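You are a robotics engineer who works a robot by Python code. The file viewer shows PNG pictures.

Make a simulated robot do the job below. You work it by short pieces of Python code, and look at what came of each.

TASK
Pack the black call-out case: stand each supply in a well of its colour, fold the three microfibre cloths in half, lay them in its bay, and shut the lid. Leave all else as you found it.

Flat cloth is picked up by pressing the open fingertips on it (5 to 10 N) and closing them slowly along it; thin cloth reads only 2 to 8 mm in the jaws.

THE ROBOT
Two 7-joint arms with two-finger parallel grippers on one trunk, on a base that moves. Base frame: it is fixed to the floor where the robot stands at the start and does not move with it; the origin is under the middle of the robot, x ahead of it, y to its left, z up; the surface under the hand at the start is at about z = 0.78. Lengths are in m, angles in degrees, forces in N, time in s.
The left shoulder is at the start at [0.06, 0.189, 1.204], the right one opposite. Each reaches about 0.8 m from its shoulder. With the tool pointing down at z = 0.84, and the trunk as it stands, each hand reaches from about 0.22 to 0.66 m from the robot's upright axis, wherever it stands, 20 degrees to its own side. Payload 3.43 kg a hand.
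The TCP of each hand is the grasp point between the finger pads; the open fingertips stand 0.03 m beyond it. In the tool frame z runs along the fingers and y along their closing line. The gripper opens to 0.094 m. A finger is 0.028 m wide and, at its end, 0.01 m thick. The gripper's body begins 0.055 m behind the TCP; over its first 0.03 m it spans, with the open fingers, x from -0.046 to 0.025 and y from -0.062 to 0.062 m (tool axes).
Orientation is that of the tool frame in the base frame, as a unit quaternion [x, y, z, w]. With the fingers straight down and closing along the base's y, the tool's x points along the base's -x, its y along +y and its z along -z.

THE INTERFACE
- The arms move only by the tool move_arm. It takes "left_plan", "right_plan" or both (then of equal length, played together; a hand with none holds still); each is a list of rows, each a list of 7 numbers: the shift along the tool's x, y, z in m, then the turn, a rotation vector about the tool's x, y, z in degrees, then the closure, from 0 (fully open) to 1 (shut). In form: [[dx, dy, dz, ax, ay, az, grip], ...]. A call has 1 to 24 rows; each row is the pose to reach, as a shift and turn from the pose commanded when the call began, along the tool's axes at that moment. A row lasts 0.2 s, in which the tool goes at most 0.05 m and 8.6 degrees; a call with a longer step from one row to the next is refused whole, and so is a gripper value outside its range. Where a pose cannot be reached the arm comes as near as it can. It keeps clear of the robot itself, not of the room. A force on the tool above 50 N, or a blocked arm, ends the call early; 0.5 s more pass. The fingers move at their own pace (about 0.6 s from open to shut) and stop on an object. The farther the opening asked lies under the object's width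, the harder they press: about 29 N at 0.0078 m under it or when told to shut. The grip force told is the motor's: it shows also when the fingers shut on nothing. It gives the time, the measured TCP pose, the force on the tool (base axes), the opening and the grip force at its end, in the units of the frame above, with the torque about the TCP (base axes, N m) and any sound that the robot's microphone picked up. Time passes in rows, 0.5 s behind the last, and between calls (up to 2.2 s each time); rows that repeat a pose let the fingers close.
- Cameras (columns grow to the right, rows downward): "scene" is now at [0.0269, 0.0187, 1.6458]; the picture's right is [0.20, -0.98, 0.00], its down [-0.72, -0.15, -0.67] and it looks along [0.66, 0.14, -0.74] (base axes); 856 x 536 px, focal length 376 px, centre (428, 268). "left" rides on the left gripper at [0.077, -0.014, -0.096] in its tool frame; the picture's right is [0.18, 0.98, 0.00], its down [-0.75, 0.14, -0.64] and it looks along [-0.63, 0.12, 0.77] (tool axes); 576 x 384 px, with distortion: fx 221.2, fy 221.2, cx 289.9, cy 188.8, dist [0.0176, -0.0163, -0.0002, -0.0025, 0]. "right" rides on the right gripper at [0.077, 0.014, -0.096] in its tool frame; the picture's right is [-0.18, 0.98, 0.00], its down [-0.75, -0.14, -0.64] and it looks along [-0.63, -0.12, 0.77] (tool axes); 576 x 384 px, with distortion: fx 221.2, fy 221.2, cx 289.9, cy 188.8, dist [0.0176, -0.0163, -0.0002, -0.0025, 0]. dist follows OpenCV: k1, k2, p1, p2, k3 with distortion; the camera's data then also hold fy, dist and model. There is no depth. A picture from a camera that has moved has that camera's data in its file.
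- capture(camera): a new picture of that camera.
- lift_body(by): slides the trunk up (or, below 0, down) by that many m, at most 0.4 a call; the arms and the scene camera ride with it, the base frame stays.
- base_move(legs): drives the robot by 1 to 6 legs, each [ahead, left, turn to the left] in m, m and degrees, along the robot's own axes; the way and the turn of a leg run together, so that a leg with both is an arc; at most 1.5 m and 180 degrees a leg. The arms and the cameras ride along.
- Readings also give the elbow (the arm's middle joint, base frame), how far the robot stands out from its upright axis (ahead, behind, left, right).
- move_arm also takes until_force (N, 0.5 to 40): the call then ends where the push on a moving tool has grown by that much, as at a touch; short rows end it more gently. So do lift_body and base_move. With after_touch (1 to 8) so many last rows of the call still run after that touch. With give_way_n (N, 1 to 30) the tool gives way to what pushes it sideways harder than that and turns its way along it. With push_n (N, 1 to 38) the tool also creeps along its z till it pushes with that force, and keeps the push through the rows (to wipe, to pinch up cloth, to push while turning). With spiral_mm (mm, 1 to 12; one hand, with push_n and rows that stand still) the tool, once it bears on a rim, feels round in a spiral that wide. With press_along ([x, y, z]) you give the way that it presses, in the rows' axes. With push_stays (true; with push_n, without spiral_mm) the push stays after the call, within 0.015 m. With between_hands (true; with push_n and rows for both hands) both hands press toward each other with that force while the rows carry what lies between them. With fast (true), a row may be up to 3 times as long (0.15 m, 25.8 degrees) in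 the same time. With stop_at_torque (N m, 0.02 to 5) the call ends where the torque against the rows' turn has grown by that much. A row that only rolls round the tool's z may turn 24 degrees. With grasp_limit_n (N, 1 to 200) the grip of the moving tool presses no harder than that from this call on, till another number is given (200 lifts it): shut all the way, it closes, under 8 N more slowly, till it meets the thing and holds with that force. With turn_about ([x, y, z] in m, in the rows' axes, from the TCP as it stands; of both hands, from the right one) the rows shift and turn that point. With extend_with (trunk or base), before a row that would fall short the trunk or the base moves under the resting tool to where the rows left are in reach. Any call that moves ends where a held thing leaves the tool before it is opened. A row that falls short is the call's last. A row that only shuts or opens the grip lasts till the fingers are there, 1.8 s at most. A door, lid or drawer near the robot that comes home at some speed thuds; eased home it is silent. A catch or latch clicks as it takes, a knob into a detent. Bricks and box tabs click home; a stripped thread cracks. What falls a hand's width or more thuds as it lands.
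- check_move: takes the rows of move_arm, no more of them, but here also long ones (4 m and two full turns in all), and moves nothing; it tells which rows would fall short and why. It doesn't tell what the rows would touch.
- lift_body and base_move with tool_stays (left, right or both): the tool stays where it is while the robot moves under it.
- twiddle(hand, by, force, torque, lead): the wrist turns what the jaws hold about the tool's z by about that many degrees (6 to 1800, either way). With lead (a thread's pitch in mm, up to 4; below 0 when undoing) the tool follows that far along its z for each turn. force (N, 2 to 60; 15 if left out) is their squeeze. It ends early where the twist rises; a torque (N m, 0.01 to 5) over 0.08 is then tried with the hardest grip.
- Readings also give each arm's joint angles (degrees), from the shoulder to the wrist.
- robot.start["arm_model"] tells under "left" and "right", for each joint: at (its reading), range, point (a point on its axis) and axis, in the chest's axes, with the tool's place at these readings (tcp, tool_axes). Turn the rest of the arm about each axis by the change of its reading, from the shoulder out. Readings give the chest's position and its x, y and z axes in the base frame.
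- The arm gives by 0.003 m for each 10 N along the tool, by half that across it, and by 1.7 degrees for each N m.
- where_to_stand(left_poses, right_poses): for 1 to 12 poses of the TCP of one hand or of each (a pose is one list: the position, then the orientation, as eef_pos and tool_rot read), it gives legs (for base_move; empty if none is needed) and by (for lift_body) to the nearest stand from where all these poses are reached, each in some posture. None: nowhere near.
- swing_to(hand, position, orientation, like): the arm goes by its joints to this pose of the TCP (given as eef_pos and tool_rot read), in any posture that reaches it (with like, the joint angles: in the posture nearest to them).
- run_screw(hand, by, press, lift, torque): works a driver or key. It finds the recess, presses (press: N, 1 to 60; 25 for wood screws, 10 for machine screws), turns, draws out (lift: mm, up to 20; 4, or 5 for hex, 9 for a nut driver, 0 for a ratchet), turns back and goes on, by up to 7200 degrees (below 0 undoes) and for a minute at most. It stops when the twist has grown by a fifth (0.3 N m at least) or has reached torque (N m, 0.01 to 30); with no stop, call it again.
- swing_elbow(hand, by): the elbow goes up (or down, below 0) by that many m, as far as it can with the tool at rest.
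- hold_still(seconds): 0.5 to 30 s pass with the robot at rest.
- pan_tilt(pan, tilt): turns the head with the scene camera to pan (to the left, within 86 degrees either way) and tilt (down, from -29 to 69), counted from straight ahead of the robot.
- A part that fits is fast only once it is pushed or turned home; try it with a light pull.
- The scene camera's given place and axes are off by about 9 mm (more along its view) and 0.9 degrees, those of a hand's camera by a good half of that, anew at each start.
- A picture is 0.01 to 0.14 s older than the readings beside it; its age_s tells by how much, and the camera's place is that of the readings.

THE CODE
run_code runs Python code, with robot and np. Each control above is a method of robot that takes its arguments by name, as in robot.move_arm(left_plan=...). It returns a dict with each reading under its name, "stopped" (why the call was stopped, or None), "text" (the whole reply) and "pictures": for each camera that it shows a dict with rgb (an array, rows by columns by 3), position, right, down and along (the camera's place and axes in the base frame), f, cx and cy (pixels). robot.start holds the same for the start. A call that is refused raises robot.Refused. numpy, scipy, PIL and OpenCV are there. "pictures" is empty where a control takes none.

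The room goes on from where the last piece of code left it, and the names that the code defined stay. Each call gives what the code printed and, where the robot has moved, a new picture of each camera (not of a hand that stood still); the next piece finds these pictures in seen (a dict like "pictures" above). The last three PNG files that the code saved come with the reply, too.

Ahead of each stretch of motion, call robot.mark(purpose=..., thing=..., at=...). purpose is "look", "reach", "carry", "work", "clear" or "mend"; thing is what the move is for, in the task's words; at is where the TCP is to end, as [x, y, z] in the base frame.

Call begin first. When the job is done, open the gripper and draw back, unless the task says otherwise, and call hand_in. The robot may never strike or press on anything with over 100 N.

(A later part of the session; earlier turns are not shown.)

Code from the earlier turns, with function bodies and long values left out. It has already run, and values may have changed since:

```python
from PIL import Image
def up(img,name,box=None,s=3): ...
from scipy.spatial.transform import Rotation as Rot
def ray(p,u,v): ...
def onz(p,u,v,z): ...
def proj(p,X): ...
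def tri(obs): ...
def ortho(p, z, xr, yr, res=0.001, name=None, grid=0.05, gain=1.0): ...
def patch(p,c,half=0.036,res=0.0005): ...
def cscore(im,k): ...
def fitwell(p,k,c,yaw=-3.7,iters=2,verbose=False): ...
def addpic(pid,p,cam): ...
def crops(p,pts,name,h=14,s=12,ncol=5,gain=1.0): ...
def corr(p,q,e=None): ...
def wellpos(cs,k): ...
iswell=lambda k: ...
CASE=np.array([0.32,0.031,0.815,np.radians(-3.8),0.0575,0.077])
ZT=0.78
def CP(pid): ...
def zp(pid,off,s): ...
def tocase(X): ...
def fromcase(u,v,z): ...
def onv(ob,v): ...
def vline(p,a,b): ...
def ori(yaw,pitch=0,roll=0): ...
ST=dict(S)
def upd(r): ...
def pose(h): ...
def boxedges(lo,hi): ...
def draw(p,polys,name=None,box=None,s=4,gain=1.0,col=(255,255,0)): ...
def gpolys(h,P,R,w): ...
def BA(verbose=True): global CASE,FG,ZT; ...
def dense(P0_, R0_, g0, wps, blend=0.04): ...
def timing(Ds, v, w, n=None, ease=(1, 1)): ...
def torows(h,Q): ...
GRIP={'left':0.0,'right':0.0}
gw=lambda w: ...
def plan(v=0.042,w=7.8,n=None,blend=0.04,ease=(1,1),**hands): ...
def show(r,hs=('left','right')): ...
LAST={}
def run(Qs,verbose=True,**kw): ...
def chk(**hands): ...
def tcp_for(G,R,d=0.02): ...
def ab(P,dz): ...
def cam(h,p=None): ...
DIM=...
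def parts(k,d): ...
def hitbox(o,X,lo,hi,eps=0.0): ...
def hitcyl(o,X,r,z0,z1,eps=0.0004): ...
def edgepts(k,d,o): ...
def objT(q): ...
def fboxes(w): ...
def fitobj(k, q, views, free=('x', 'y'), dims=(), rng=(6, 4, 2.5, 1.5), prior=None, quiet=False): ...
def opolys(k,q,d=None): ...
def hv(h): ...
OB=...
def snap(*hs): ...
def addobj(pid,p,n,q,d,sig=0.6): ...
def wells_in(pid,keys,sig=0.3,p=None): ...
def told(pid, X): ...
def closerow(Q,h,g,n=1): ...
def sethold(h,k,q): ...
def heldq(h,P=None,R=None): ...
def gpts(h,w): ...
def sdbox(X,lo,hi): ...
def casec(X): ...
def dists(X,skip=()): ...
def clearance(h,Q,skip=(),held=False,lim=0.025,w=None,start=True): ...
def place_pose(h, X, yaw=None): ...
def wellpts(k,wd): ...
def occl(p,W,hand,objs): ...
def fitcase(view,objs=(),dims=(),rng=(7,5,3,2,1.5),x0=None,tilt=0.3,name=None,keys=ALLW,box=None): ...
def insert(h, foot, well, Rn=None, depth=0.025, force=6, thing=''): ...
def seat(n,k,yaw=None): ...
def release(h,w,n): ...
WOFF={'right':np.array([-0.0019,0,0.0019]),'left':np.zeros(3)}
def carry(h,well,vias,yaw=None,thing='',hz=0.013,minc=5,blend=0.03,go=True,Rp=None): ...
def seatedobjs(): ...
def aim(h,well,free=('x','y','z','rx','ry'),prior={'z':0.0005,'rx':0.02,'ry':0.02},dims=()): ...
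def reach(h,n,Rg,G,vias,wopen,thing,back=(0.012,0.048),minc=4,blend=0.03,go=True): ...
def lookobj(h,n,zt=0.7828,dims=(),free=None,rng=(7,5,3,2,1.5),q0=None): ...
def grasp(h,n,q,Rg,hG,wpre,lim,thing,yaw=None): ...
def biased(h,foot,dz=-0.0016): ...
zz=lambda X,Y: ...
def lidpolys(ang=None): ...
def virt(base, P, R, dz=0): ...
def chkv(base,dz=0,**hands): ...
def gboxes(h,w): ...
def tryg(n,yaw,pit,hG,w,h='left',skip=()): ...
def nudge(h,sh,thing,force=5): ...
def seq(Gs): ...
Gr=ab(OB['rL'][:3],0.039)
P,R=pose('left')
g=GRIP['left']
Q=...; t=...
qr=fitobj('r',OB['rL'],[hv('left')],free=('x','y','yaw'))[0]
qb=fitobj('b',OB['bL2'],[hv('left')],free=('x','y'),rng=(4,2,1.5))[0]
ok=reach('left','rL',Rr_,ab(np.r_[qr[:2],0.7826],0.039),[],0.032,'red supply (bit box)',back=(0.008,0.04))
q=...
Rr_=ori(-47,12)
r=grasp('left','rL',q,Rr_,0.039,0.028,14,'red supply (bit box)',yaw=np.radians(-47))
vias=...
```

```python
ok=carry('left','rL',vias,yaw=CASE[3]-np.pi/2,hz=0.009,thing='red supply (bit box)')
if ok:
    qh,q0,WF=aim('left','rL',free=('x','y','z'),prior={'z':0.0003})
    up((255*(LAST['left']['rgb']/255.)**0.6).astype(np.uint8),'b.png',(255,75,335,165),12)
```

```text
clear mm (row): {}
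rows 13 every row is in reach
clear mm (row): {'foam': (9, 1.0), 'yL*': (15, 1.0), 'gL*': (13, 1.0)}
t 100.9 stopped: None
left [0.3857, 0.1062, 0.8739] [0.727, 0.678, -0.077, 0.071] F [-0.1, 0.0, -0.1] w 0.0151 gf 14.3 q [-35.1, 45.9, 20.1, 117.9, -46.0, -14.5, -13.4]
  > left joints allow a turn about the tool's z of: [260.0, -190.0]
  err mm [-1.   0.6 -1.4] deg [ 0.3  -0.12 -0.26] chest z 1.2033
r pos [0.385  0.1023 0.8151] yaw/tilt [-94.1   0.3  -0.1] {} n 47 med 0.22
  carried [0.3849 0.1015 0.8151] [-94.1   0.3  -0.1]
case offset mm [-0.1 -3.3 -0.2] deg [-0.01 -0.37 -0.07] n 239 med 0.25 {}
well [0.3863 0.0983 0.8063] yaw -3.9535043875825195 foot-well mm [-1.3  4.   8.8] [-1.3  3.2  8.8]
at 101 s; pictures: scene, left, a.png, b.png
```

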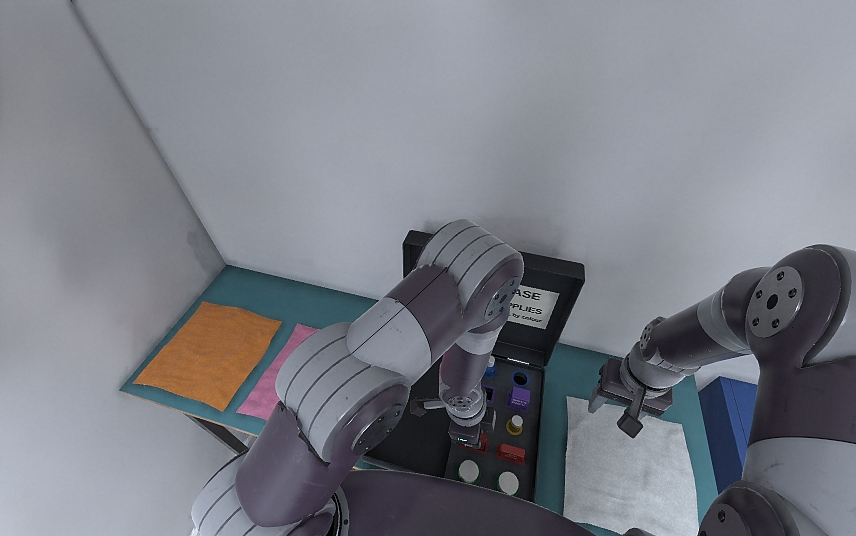

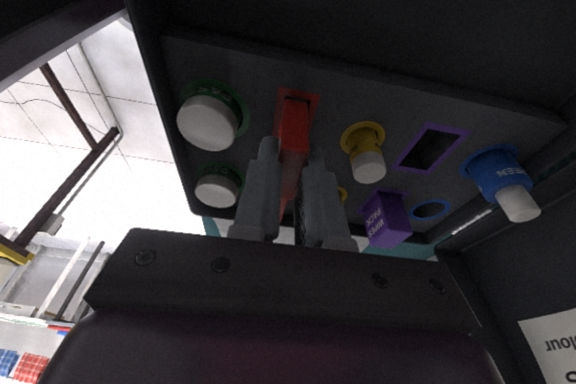

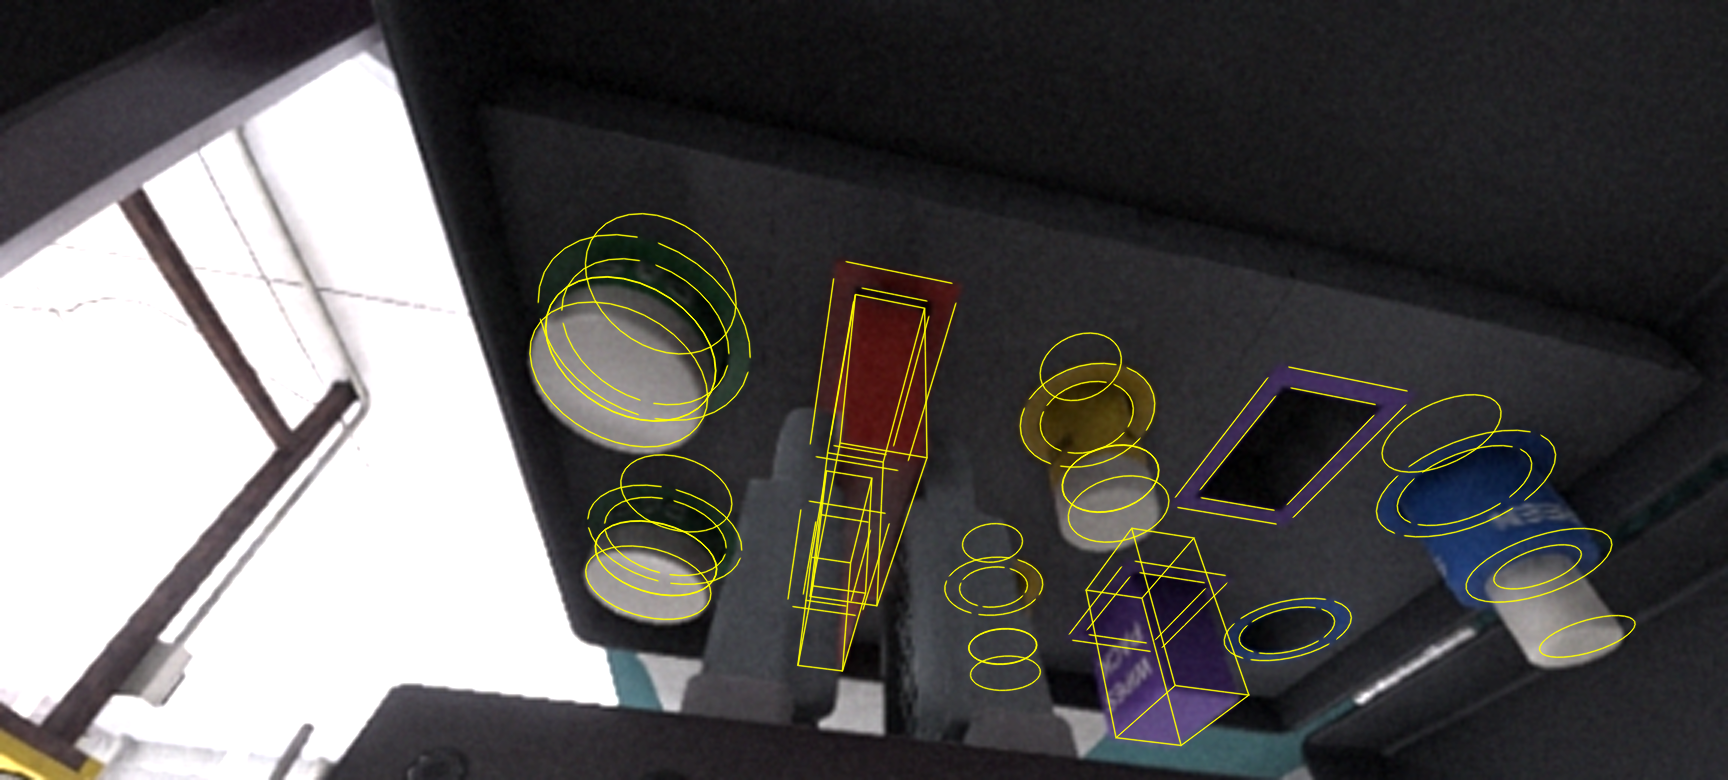

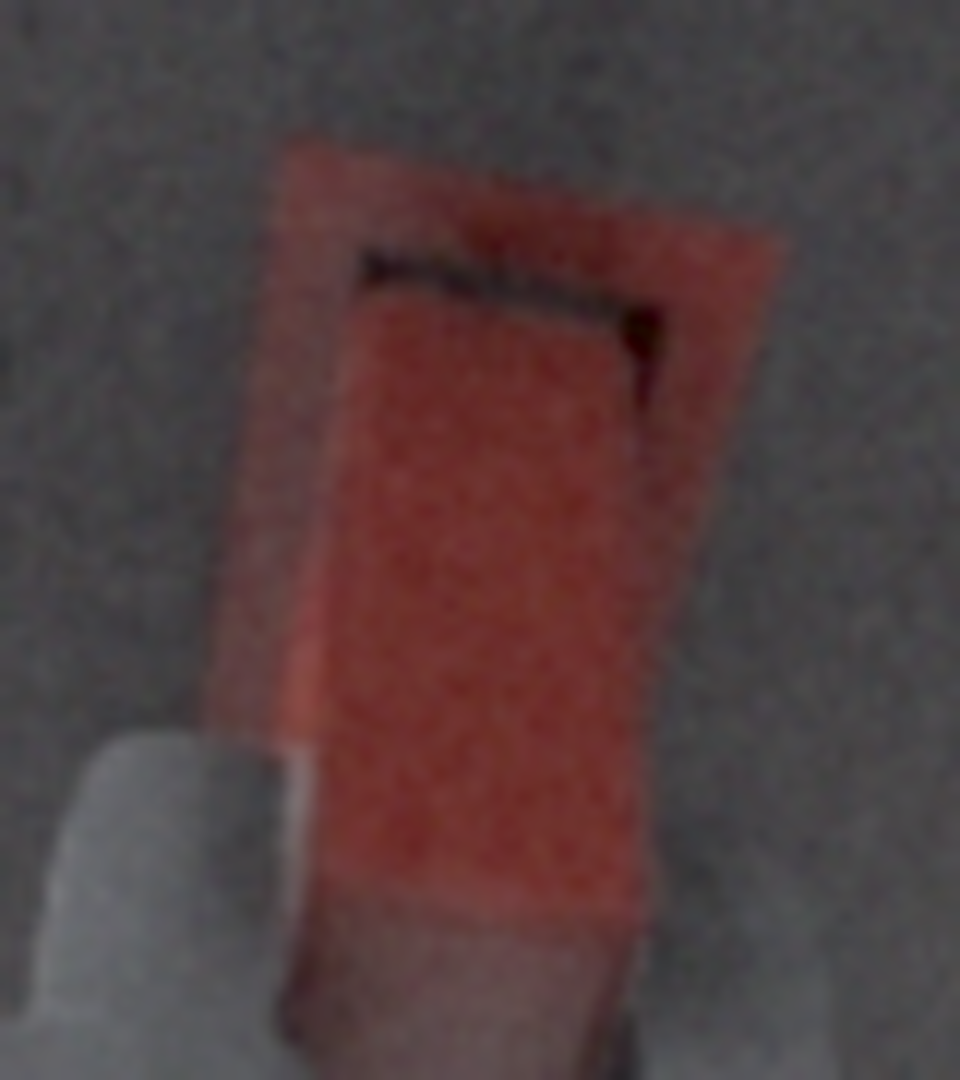

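```python
d=insert('left',WF['rL']+np.array([-0.0010,0.0023,0.0062]),WF['rL'],force=5,depth=0.024,thing='red supply (bit box)')
snap('left');up((255*(LAST['left']['rgb']/255.)**0.6).astype(np.uint8),'b.png',(255,75,335,165),12)
```

```text
t 103.0 stopped: stopped in row 5 (left hand): the force on the tool changed by as much as was asked; the commanded pose now lies on the row's line, as far along as the tool got
left [0.3868, 0.1037, 0.8484] [0.727, 0.678, -0.078, 0.07] F [-0.1, -0.1, -0.1] w 0.0151 gf 14.0 q [-35.4, 49.3, 23.2, 112.9, -42.1, -15.5, -17.1]
  > left joints allow a turn about the tool's z of: [260.0, -190.0]
  > stopped in row 5 (left hand): the force on the tool changed by as much as was asked; the commanded pose now lies on the row's line, as far along as the tool got
  err mm [ 0.1 -0.2  4.7] deg [ 0.01  0.16 -0.02] chest z 1.2032
depth in well mm 19.3
at 103 s; pictures: scene, left, b.png
```

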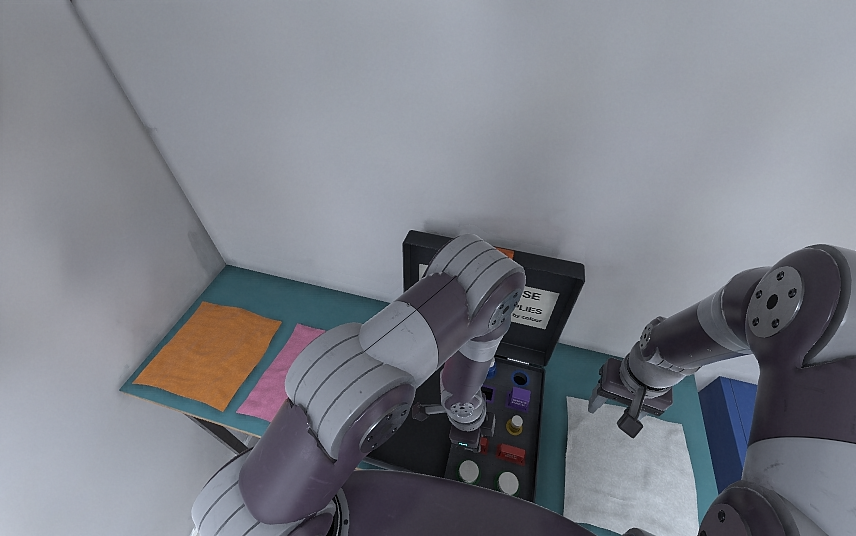

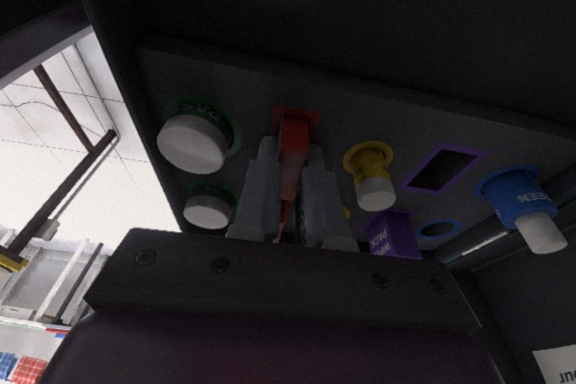

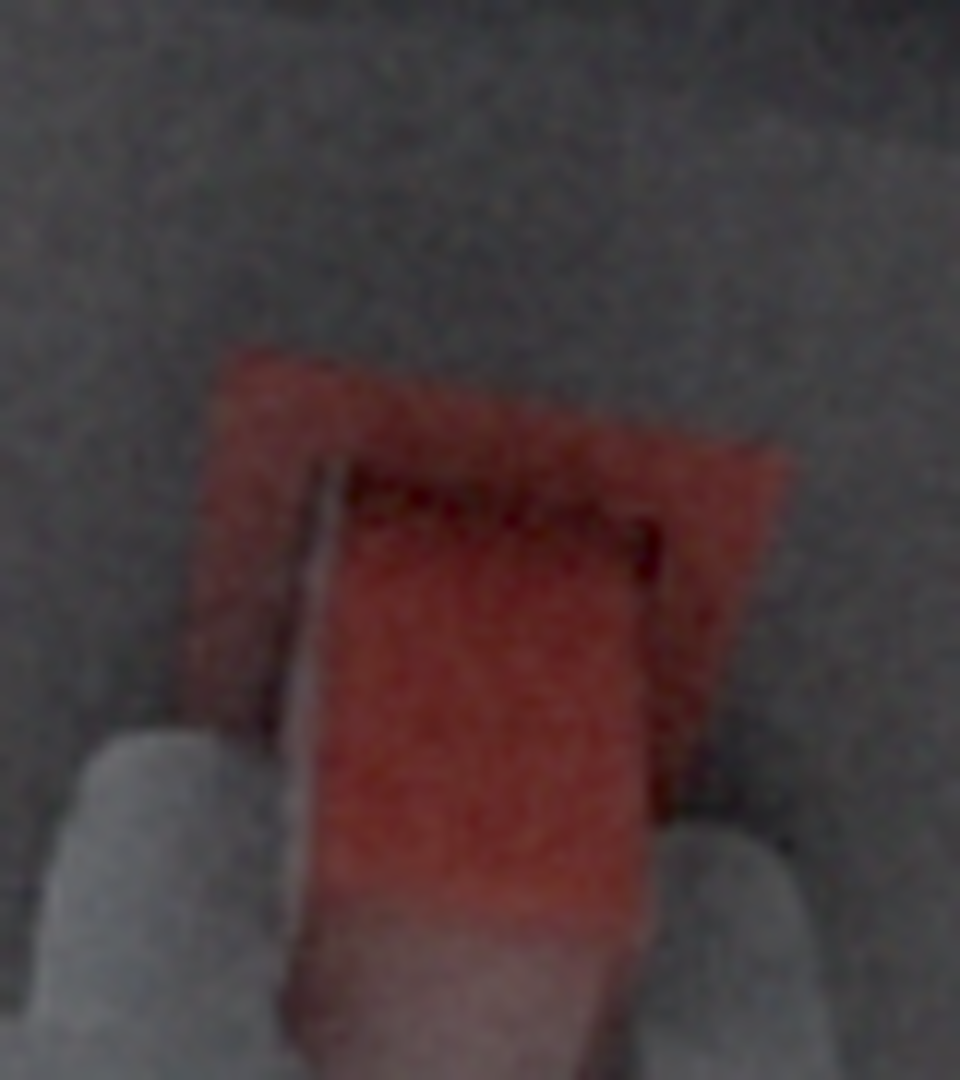

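```python
seat('rL*','rL')
release('left',0.028,'red supply (bit box)')
import inspect
WALLU=0.382
_d0=dists
def dists(X,skip=()):
    D=_d0(X,skip)
    if 'wall' in D: D['wall']+=WALLU-0.378
    return D
OB['pL']=np.array([0.666,0.344,ZT,np.radians(-9.5),0,0])
P,R=pose('left')
for pit in(20,24):
    Rp=ori(-95,pit);G=ab(OB['pL'][:3],0.041);Pg=tcp_for(G,Rp);pre=Pg+[-0.006,0.022,0.048];g1=gw(0.056)
    wps=[(P+[0,0.005,0.055],R,GRIP['left']),(np.array([0.53,0.36,0.93]),ori(-85,pit),gw(0.045)),(pre+[-0.02,0.02,0.015],Rp,g1),(pre,Rp,g1)]
    Q=plan(left=wps,blend=0.03);c=clearance('left',Q['left']);Rw=ori(-4,pit);Pw=tcp_for(ab(wellpos(CASE,'pL'),0.022),Rw)
    t=chk(left=[(q[:3],Rot.from_quat(q[3:7])) for q in Q['left']]+[(Pg,Rp),(Pg+[-0.01,0.02,0.07],Rp),(np.array([0.54,0.36,0.93]),ori(-65,pit)),(np.array([0.49,0.2,0.93]),ori(-25,pit)),(ab(Pw,0.07),Rw),(Pw,Rw)]);print(pit,len(Q['left']),t)
    clearance('left',[np.r_[pre,Rp.as_quat(),g1],np.r_[Pg,Rp.as_quat(),gw(0.05)]],start=False)
    if 'every' in t: break
```

```text
open 0.0283 [-0.1, 0.0, 0.0]
clear mm (row): {'foam': (10, 0.0), 'wall': (20, 14.0), 'pL': (18, 14.0), 'yL*': (14, 0.0), 'gL*': (13, 0.0), 'rL*': (5, 0.0)}
20 14 every row is in reach
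clear mm (row): {'lid': (22, 1.0), 'wall': (13, 1.0), 'pL': (3, 0.5), 'bL2': (19, 1.0)}
at 104 s; pictures: scene, left
```

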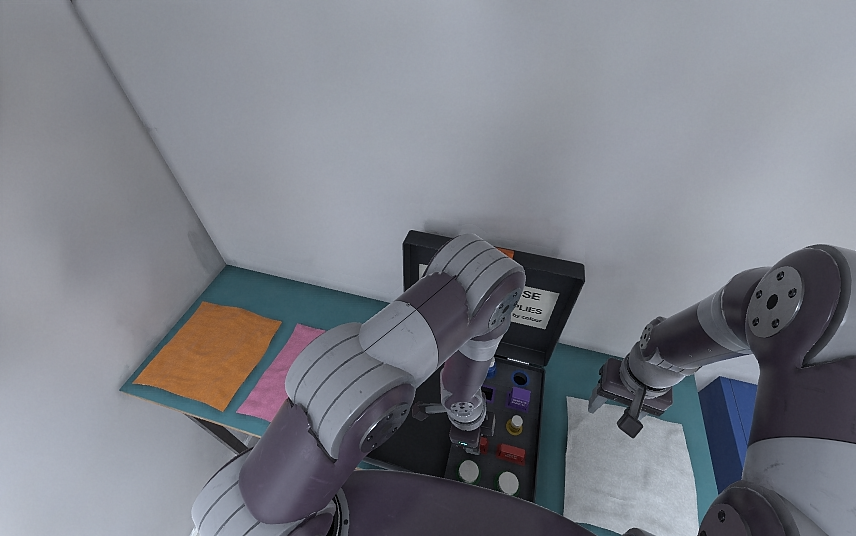

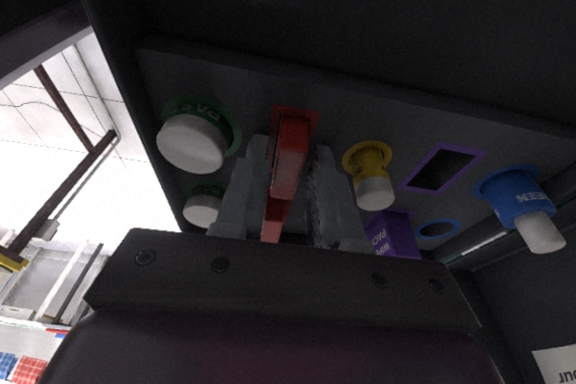

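```python
pre=Pg+[-0.002,0.022,0.048]
wps=[(P+[0,0.005,0.055],R,GRIP['left']),(np.array([0.53,0.36,0.93]),ori(-85,pit),gw(0.045)),(pre+[-0.022,0.02,0.015],Rp,g1),(pre,Rp,g1)]
Q=plan(left=wps,blend=0.03);c=clearance('left',Q['left'])
robot.mark(purpose='reach',thing='purple supply (wipes pack)',at=list(map(float,Pg)));r=run(Q)
q=lookobj('left','pL',zt=0.7815);VL5=hv('left')
qb=fitobj('b',OB['bL2'],[VL5],free=('x','y'),rng=(4,2,1.5))[0];print(tocase(qb[:3]))
im=dict(VL5[0]);im['rgb']=(255*(im['rgb']/255.)**0.6).astype(np.uint8)
draw(im,opolys('b',qb)+lidpolys(),'b.png',(150,30,400,240),6)
```

```text
clear mm (row): {'foam': (10, 0.0), 'wall': (16, 14.0), 'pL': (19, 14.0), 'yL*': (14, 0.0), 'gL*': (13, 0.0), 'rL*': (5, 0.0)}
t 107.3 stopped: None
left [0.6641, 0.3732, 0.8892] [0.726, 0.666, -0.129, 0.117] F [0.1, 0.0, 0.4] w 0.0552 gf 0.1 q [13.7, 83.8, -16.5, 67.8, -156.5, -54.0, 55.7]
  > left joints allow a turn about the tool's z of: [220.0, -110.0]
  err mm [-0.5  0.4 -0. ] deg [-0.04  0.12  0.04] chest z 1.2035
p pos [0.6654 0.3448 0.7815] yaw/tilt [-9.9  0.   0. ] {} n 81 med 0.32
p pos [0.6654 0.3444 0.7815] yaw/tilt [-9.4  0.   0. ] {'a': 0.0192, 'b': 0.0125, 'H': 0.0626} n 83 med 0.23
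b pos [0.6741 0.295  0.7814] yaw/tilt [0. 0. 0.] {} n 97 med 0.27
[0.3314 0.29   0.7814]
at 107 s; pictures: scene, left, a.png, b.png
```

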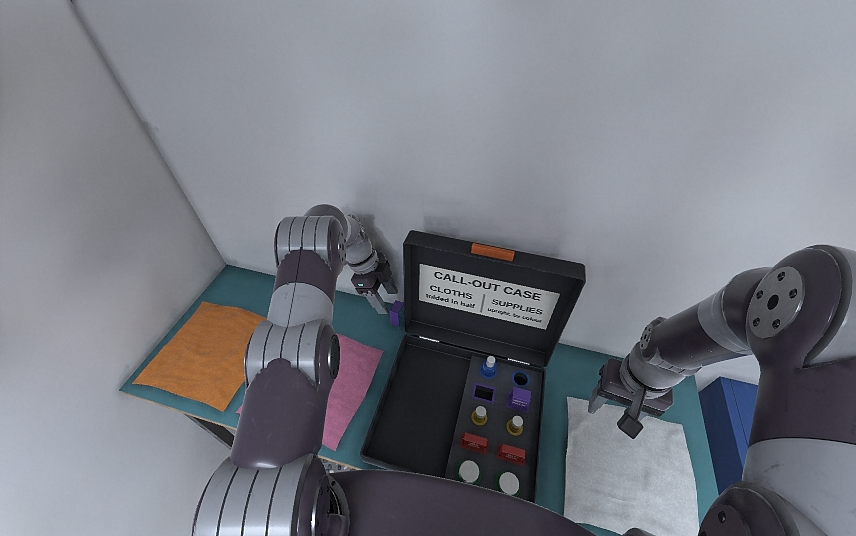

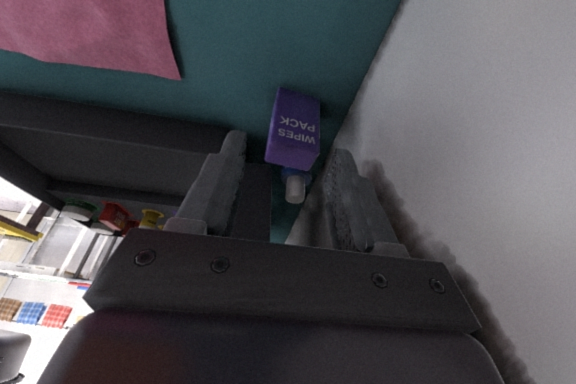

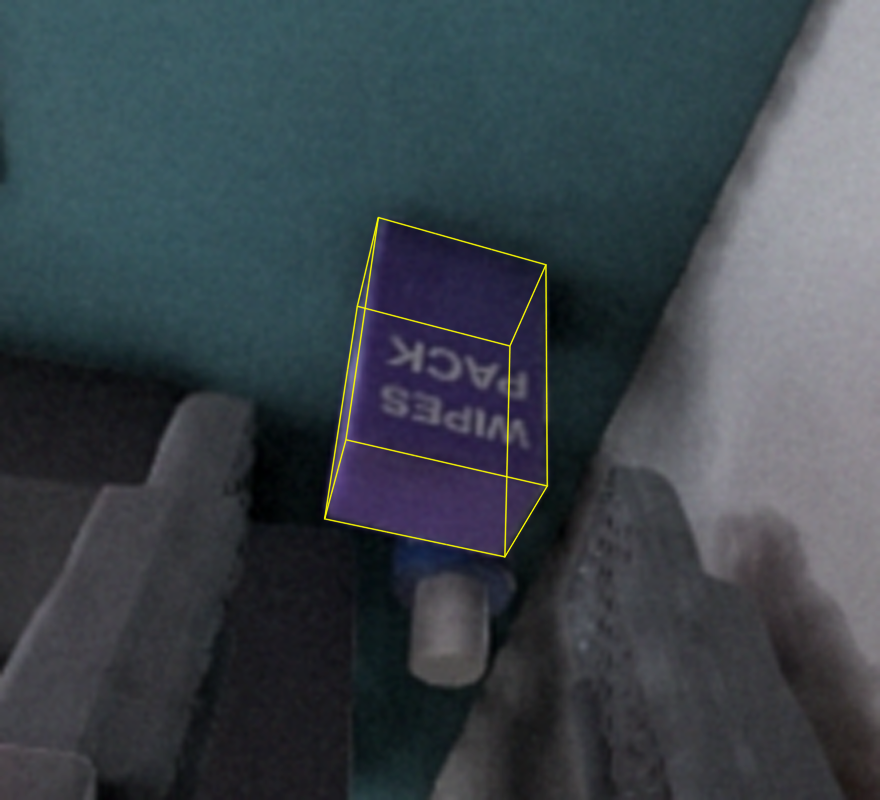

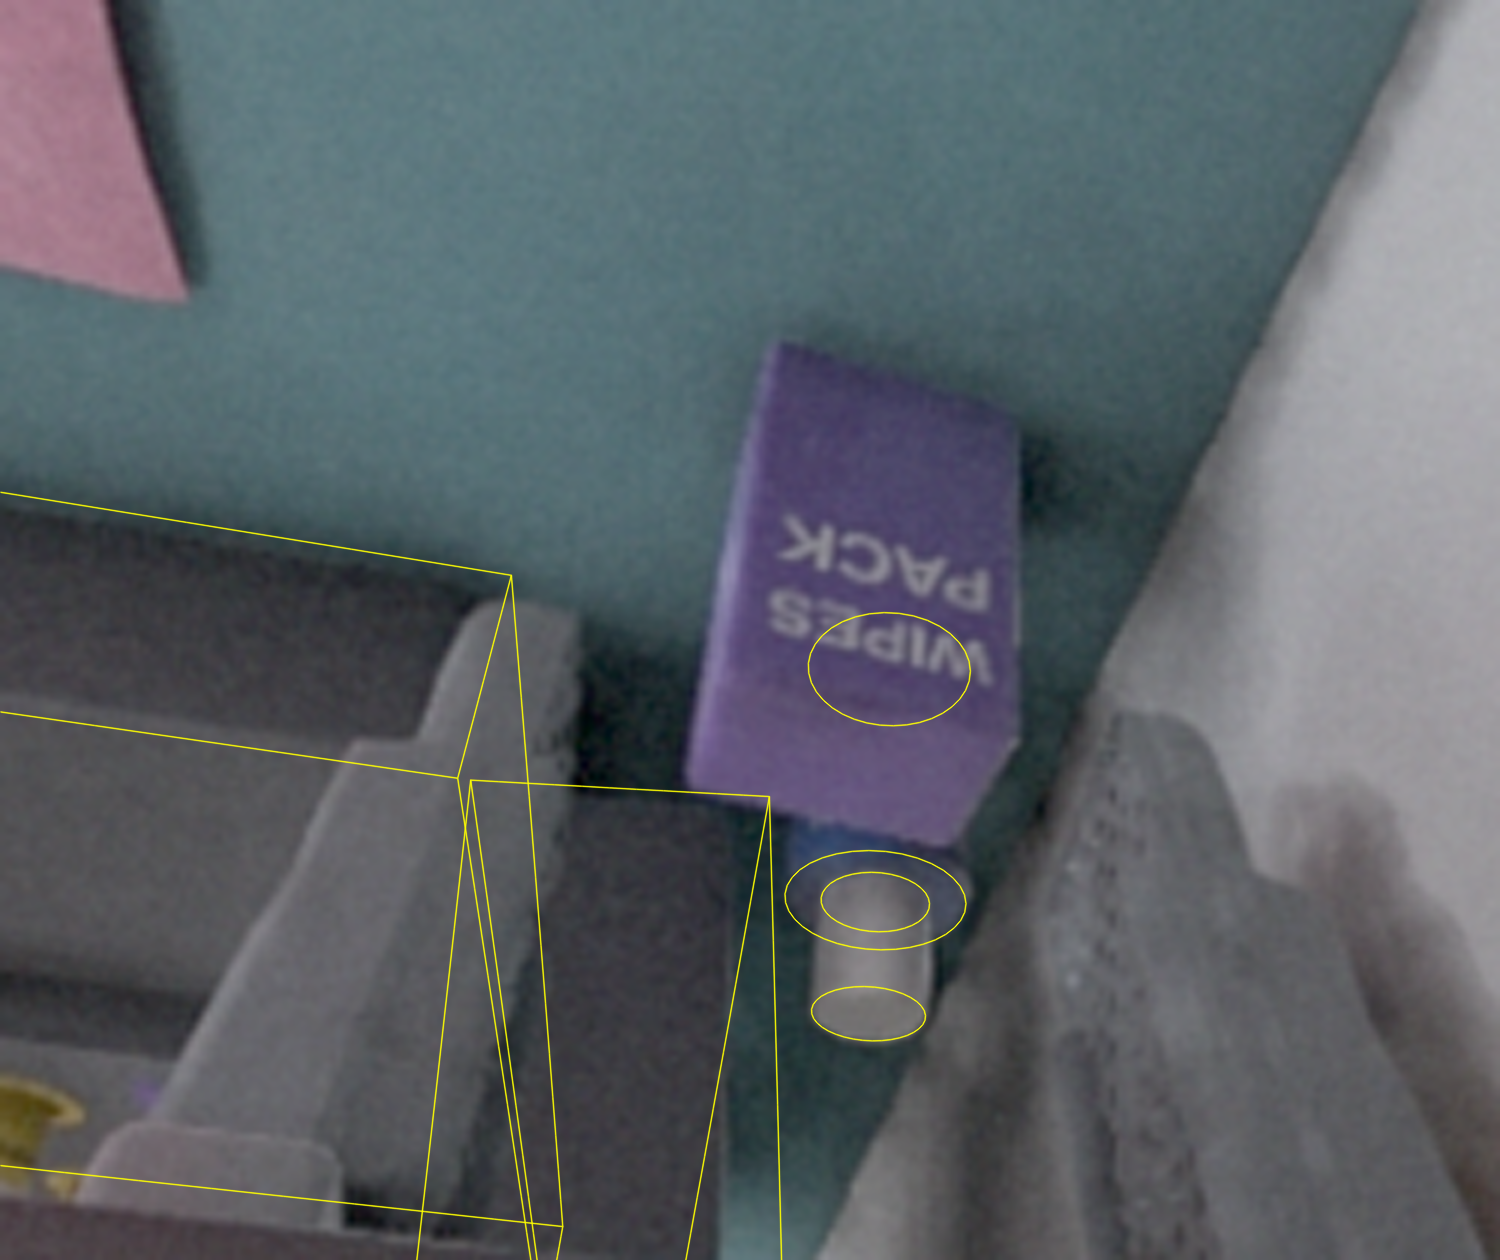

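```python
DIM['p']=dict(a=0.019,b=0.0125,H=0.0625)
q[:2]=[0.6652,0.3445];Rp=ori(-96.5,20)
r=grasp('left','pL',q,Rp,0.048,0.051,9,'purple supply (wipes pack)',yaw=np.radians(-6.5))
VL6=hv('left')
f0=heldq('left')[:3];W=wellpos(CASE,'pL');WOFF['left']=np.array([0,-0.002,0])
vias=[(f0+[-0.02,0.028,0.05],0.03),([0.56,0.365,0.865],0.25),([0.50,0.22,0.875],0.7),(W+[0,0.02,0.065],0.97)]
carry('left','pL',vias,yaw=CASE[3]+np.pi/2,hz=0.009,go=False)
```

```text
t 110.2 stopped: None
left [0.666, 0.3506, 0.8483] [0.734, 0.657, -0.128, 0.116] F [-0.3, 0.1, 0.4] w 0.0343 gf 7.0 q [11.2, 88.9, -15.0, 63.1, -155.5, -51.6, 55.4]
  > left joints allow a turn about the tool's z of: [220.0, -110.0]
  err mm [ 0.  -0.7  0. ] deg [ 0.09 -0.13  0.18] chest z 1.2035
p pos [0.6664 0.3431 0.7815] yaw/tilt [-6.5  0.   0. ] {} n 37 med 0.14
in tool [-0.0005  0.0011  0.0202]
clear mm (row): {'lid': (21, 0.0), 'wall': (12, 0.0), 'bL2': (17, 0.0), 'held-bL2': (20, 0.0)}
rows 16 every row is in reach
clear mm (row): {'foam': (16, 1.0), 'pR*': (15, 0.75)}
at 110 s; pictures: scene, left, b.png
```

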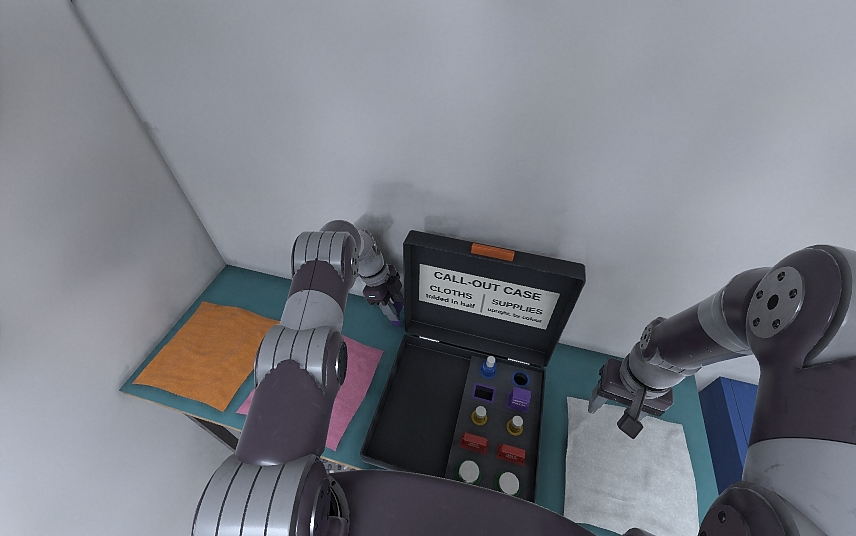

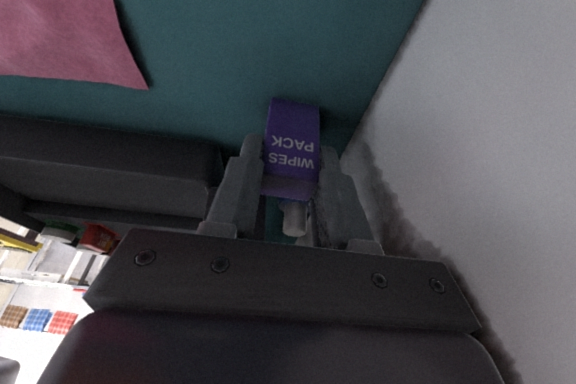

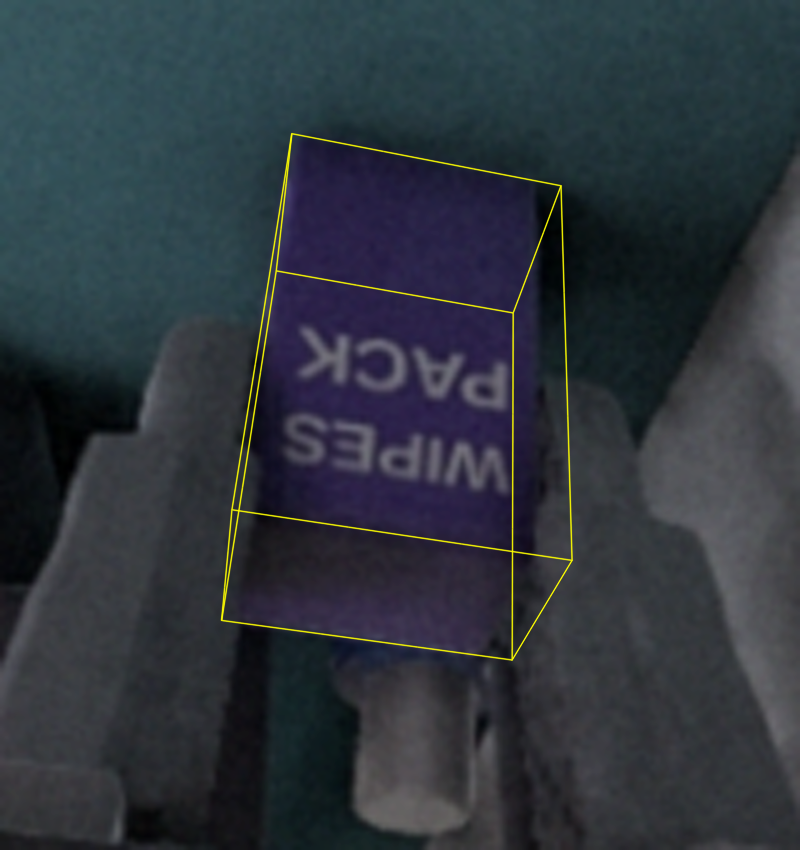

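```python
DIM['p']=dict(a=0.0178,b=0.0122,H=0.0625)
P,R=pose('left');q2=fitobj('p',heldq('left')-[0.001,0,0,0,0,0],[VL6],free=('x','y','z'),rng=(3,2,1.5),prior={'z':0.0003})[0];sethold('left','p',q2);print(R.inv().apply(ab(q2[:3],0.048)-P))
ok=carry('left','pL',vias,yaw=CASE[3]+np.pi/2,hz=0.009,thing='purple supply (wipes pack)')
if ok:
    qh,q0,WF=aim('left','pL',free=('x','y','z'),prior={'z':0.0003})
    up((255*(LAST['left']['rgb']/255.)**0.6).astype(np.uint8),'b.png',(245,70,345,170),10)
```

```text
p pos [0.6647 0.3429 0.7815] yaw/tilt [-6.5  0.   0. ] {} n 39 med 0.28
[-0.0009 -0.0005  0.0203]
clear mm (row): {'lid': (21, 0.0), 'wall': (12, 0.0), 'bL2': (17, 0.0), 'held-bL2': (20, 0.0)}
rows 16 every row is in reach
clear mm (row): {'foam': (16, 1.0), 'pR*': (17, 0.75)}
t 114.0 stopped: None
left [0.4925, 0.0925, 0.8829] [0.034, 0.984, -0.006, 0.173] F [0.0, 0.1, -0.2] w 0.0338 gf 6.9 q [-38.8, 47.9, 19.2, 105.5, 50.7, -14.5, -16.8]
  > left joints allow a turn about the tool's z of: [160.0, -280.0]
  err mm [-0.9 -0.1  0.6] deg [-0.13 -0.04 -0.26] chest z 1.2036
p pos [0.4997 0.0923 0.8162] yaw/tilt [85.9 -0.1 -0. ] {} n 38 med 0.45
  carried [0.5003 0.0914 0.8161] [85.9 -0.1 -0. ]
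case offset mm [ 0.3 -3.   0.7] deg [-0.05 -0.29 -0.05] n 105 med 0.24 {}
well [0.5014 0.0907 0.8073] yaw -3.9339671041850037 foot-well mm [-1.7  1.5  8.8] [-1.1  0.7  8.8]
at 114 s; pictures: scene, left, a.png, b.png
```

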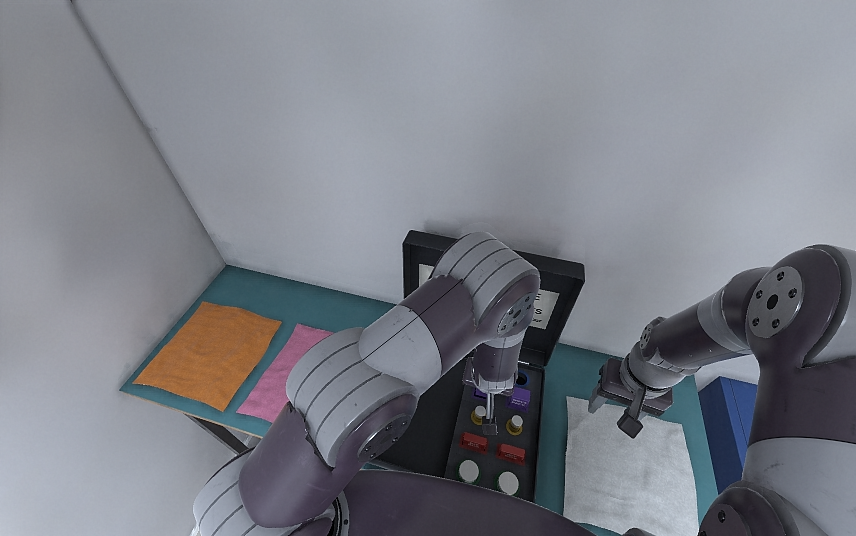

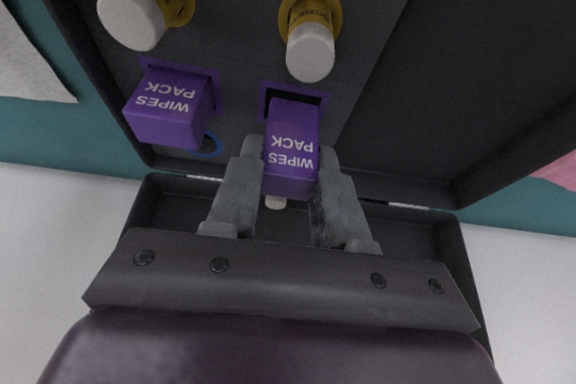

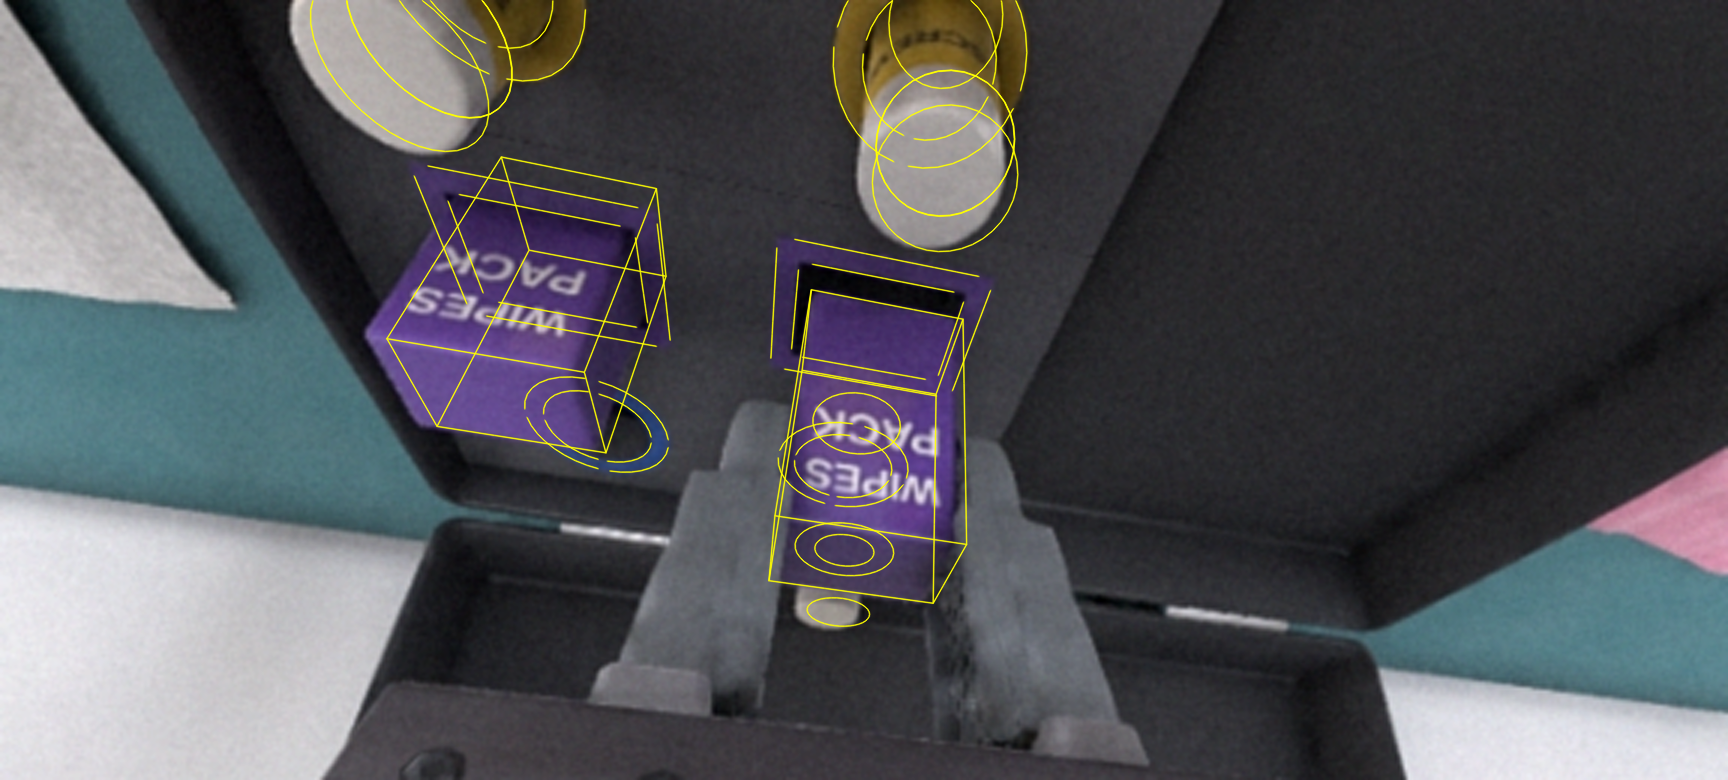

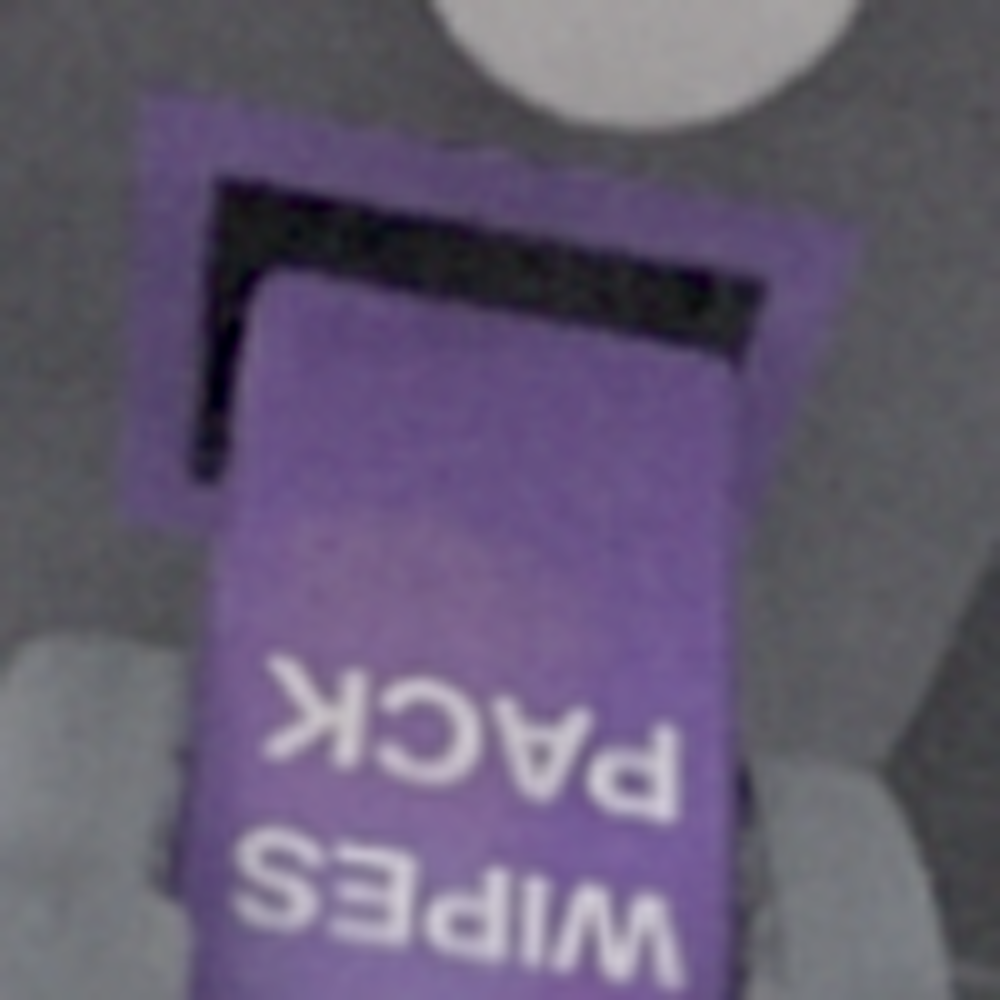

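```python
d=insert('left',WF['pL']+np.array([-0.0001,0.0011,0.0070]),WF['pL'],force=4,depth=0.024,thing='purple supply (wipes pack)')
snap('left');up((255*(LAST['left']['rgb']/255.)**0.6).astype(np.uint8),'b.png',(245,70,345,170),10)
```

```text
t 116.1 stopped: stopped in row 5 (left hand): the force on the tool changed by as much as was asked; the commanded pose now lies on the row's line, as far along as the tool got
left [0.4924, 0.0914, 0.8559] [0.034, 0.984, -0.007, 0.173] F [0.1, 0.1, -0.3] w 0.0338 gf 7.1 q [-39.0, 51.0, 22.7, 100.6, 46.2, -15.6, -11.8]
  > left joints allow a turn about the tool's z of: [160.0, -280.0]
  > stopped in row 5 (left hand): the force on the tool changed by as much as was asked; the commanded pose now lies on the row's line, as far along as the tool got
  err mm [-0.2  0.   4. ] deg [-0.11  0.   -0.02] chest z 1.2035
depth in well mm 20.0
at 116 s; pictures: scene, left, b.png
```

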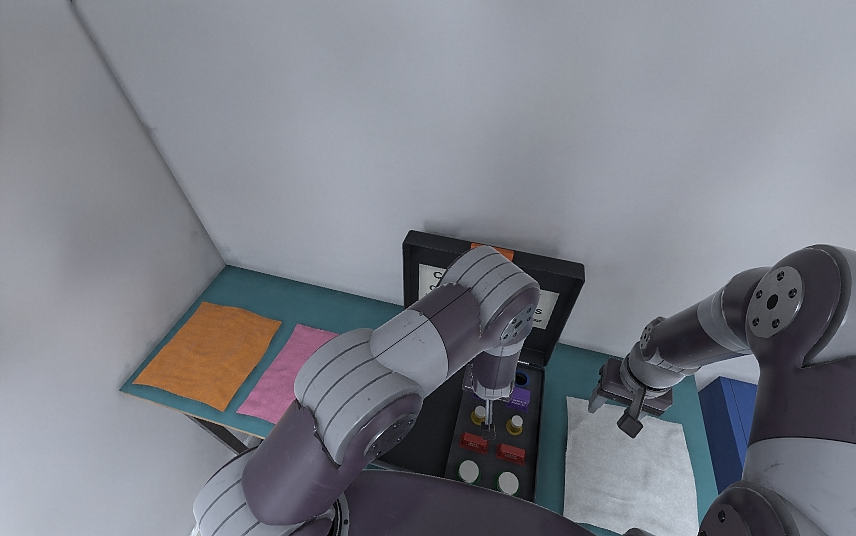

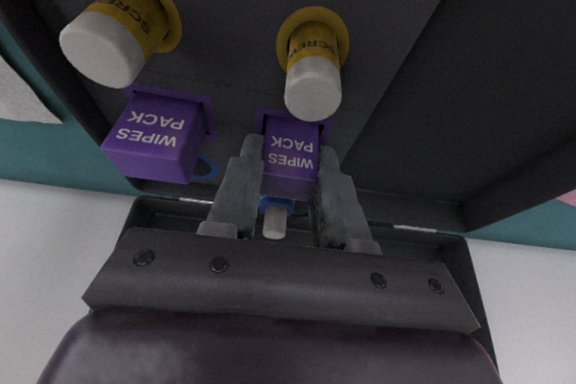

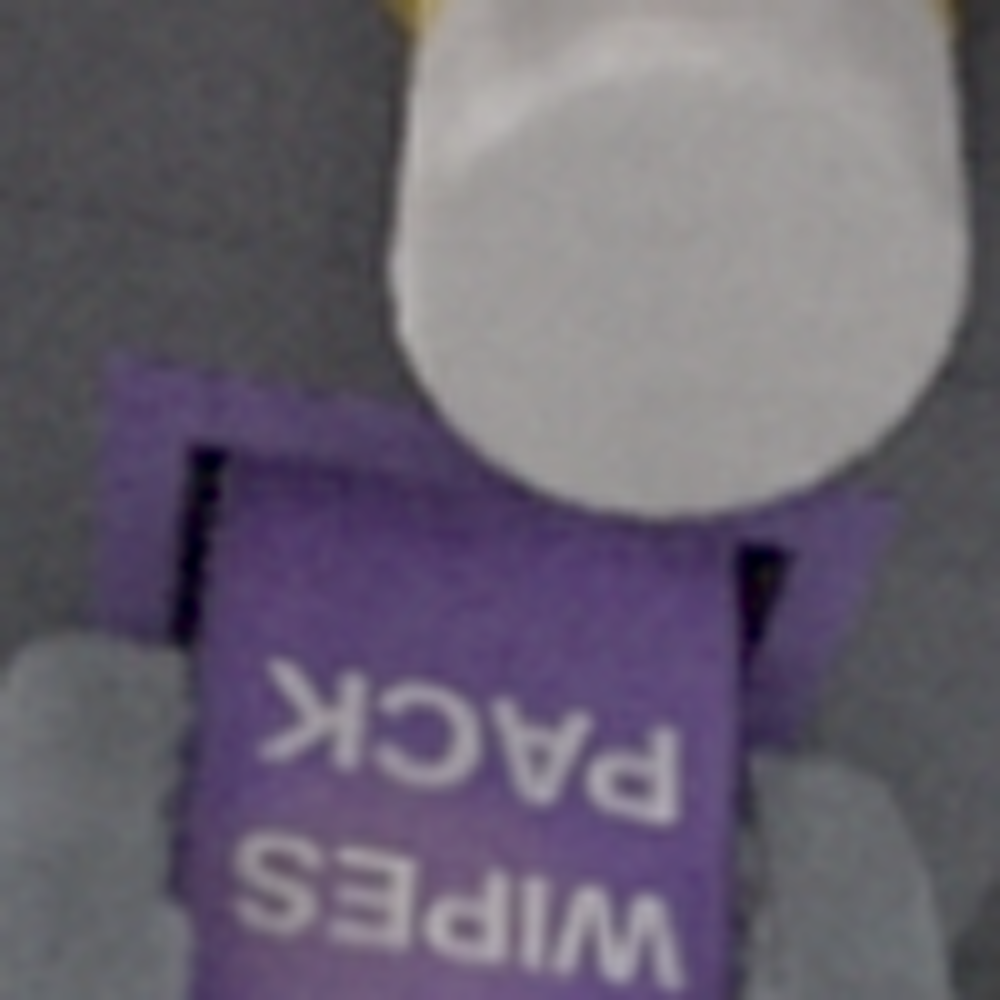

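```python
seat('pL*','pL')
release('left',0.050,'purple supply (wipes pack)')
snap('left');up((255*(LAST['left']['rgb']/255.)**0.6).astype(np.uint8),'b.png',(90,70,345,230),6)
def gam(p,g=0.55):
    o=dict(p);o['rgb']=(255*(p['rgb']/255.)**g).astype(np.uint8);return o
a=draw(gam(VL5[0]),[],None,(240,150,330,250),9);b=draw(gam(VL6[0]),[],None,(240,150,330,250),9);Image.fromarray(np.hstack([a,b])).save('a.png')
```

```text
open 0.0499 [0.0, -0.1, 0.3]
at 117 s; pictures: scene, left, b.png, a.png
```

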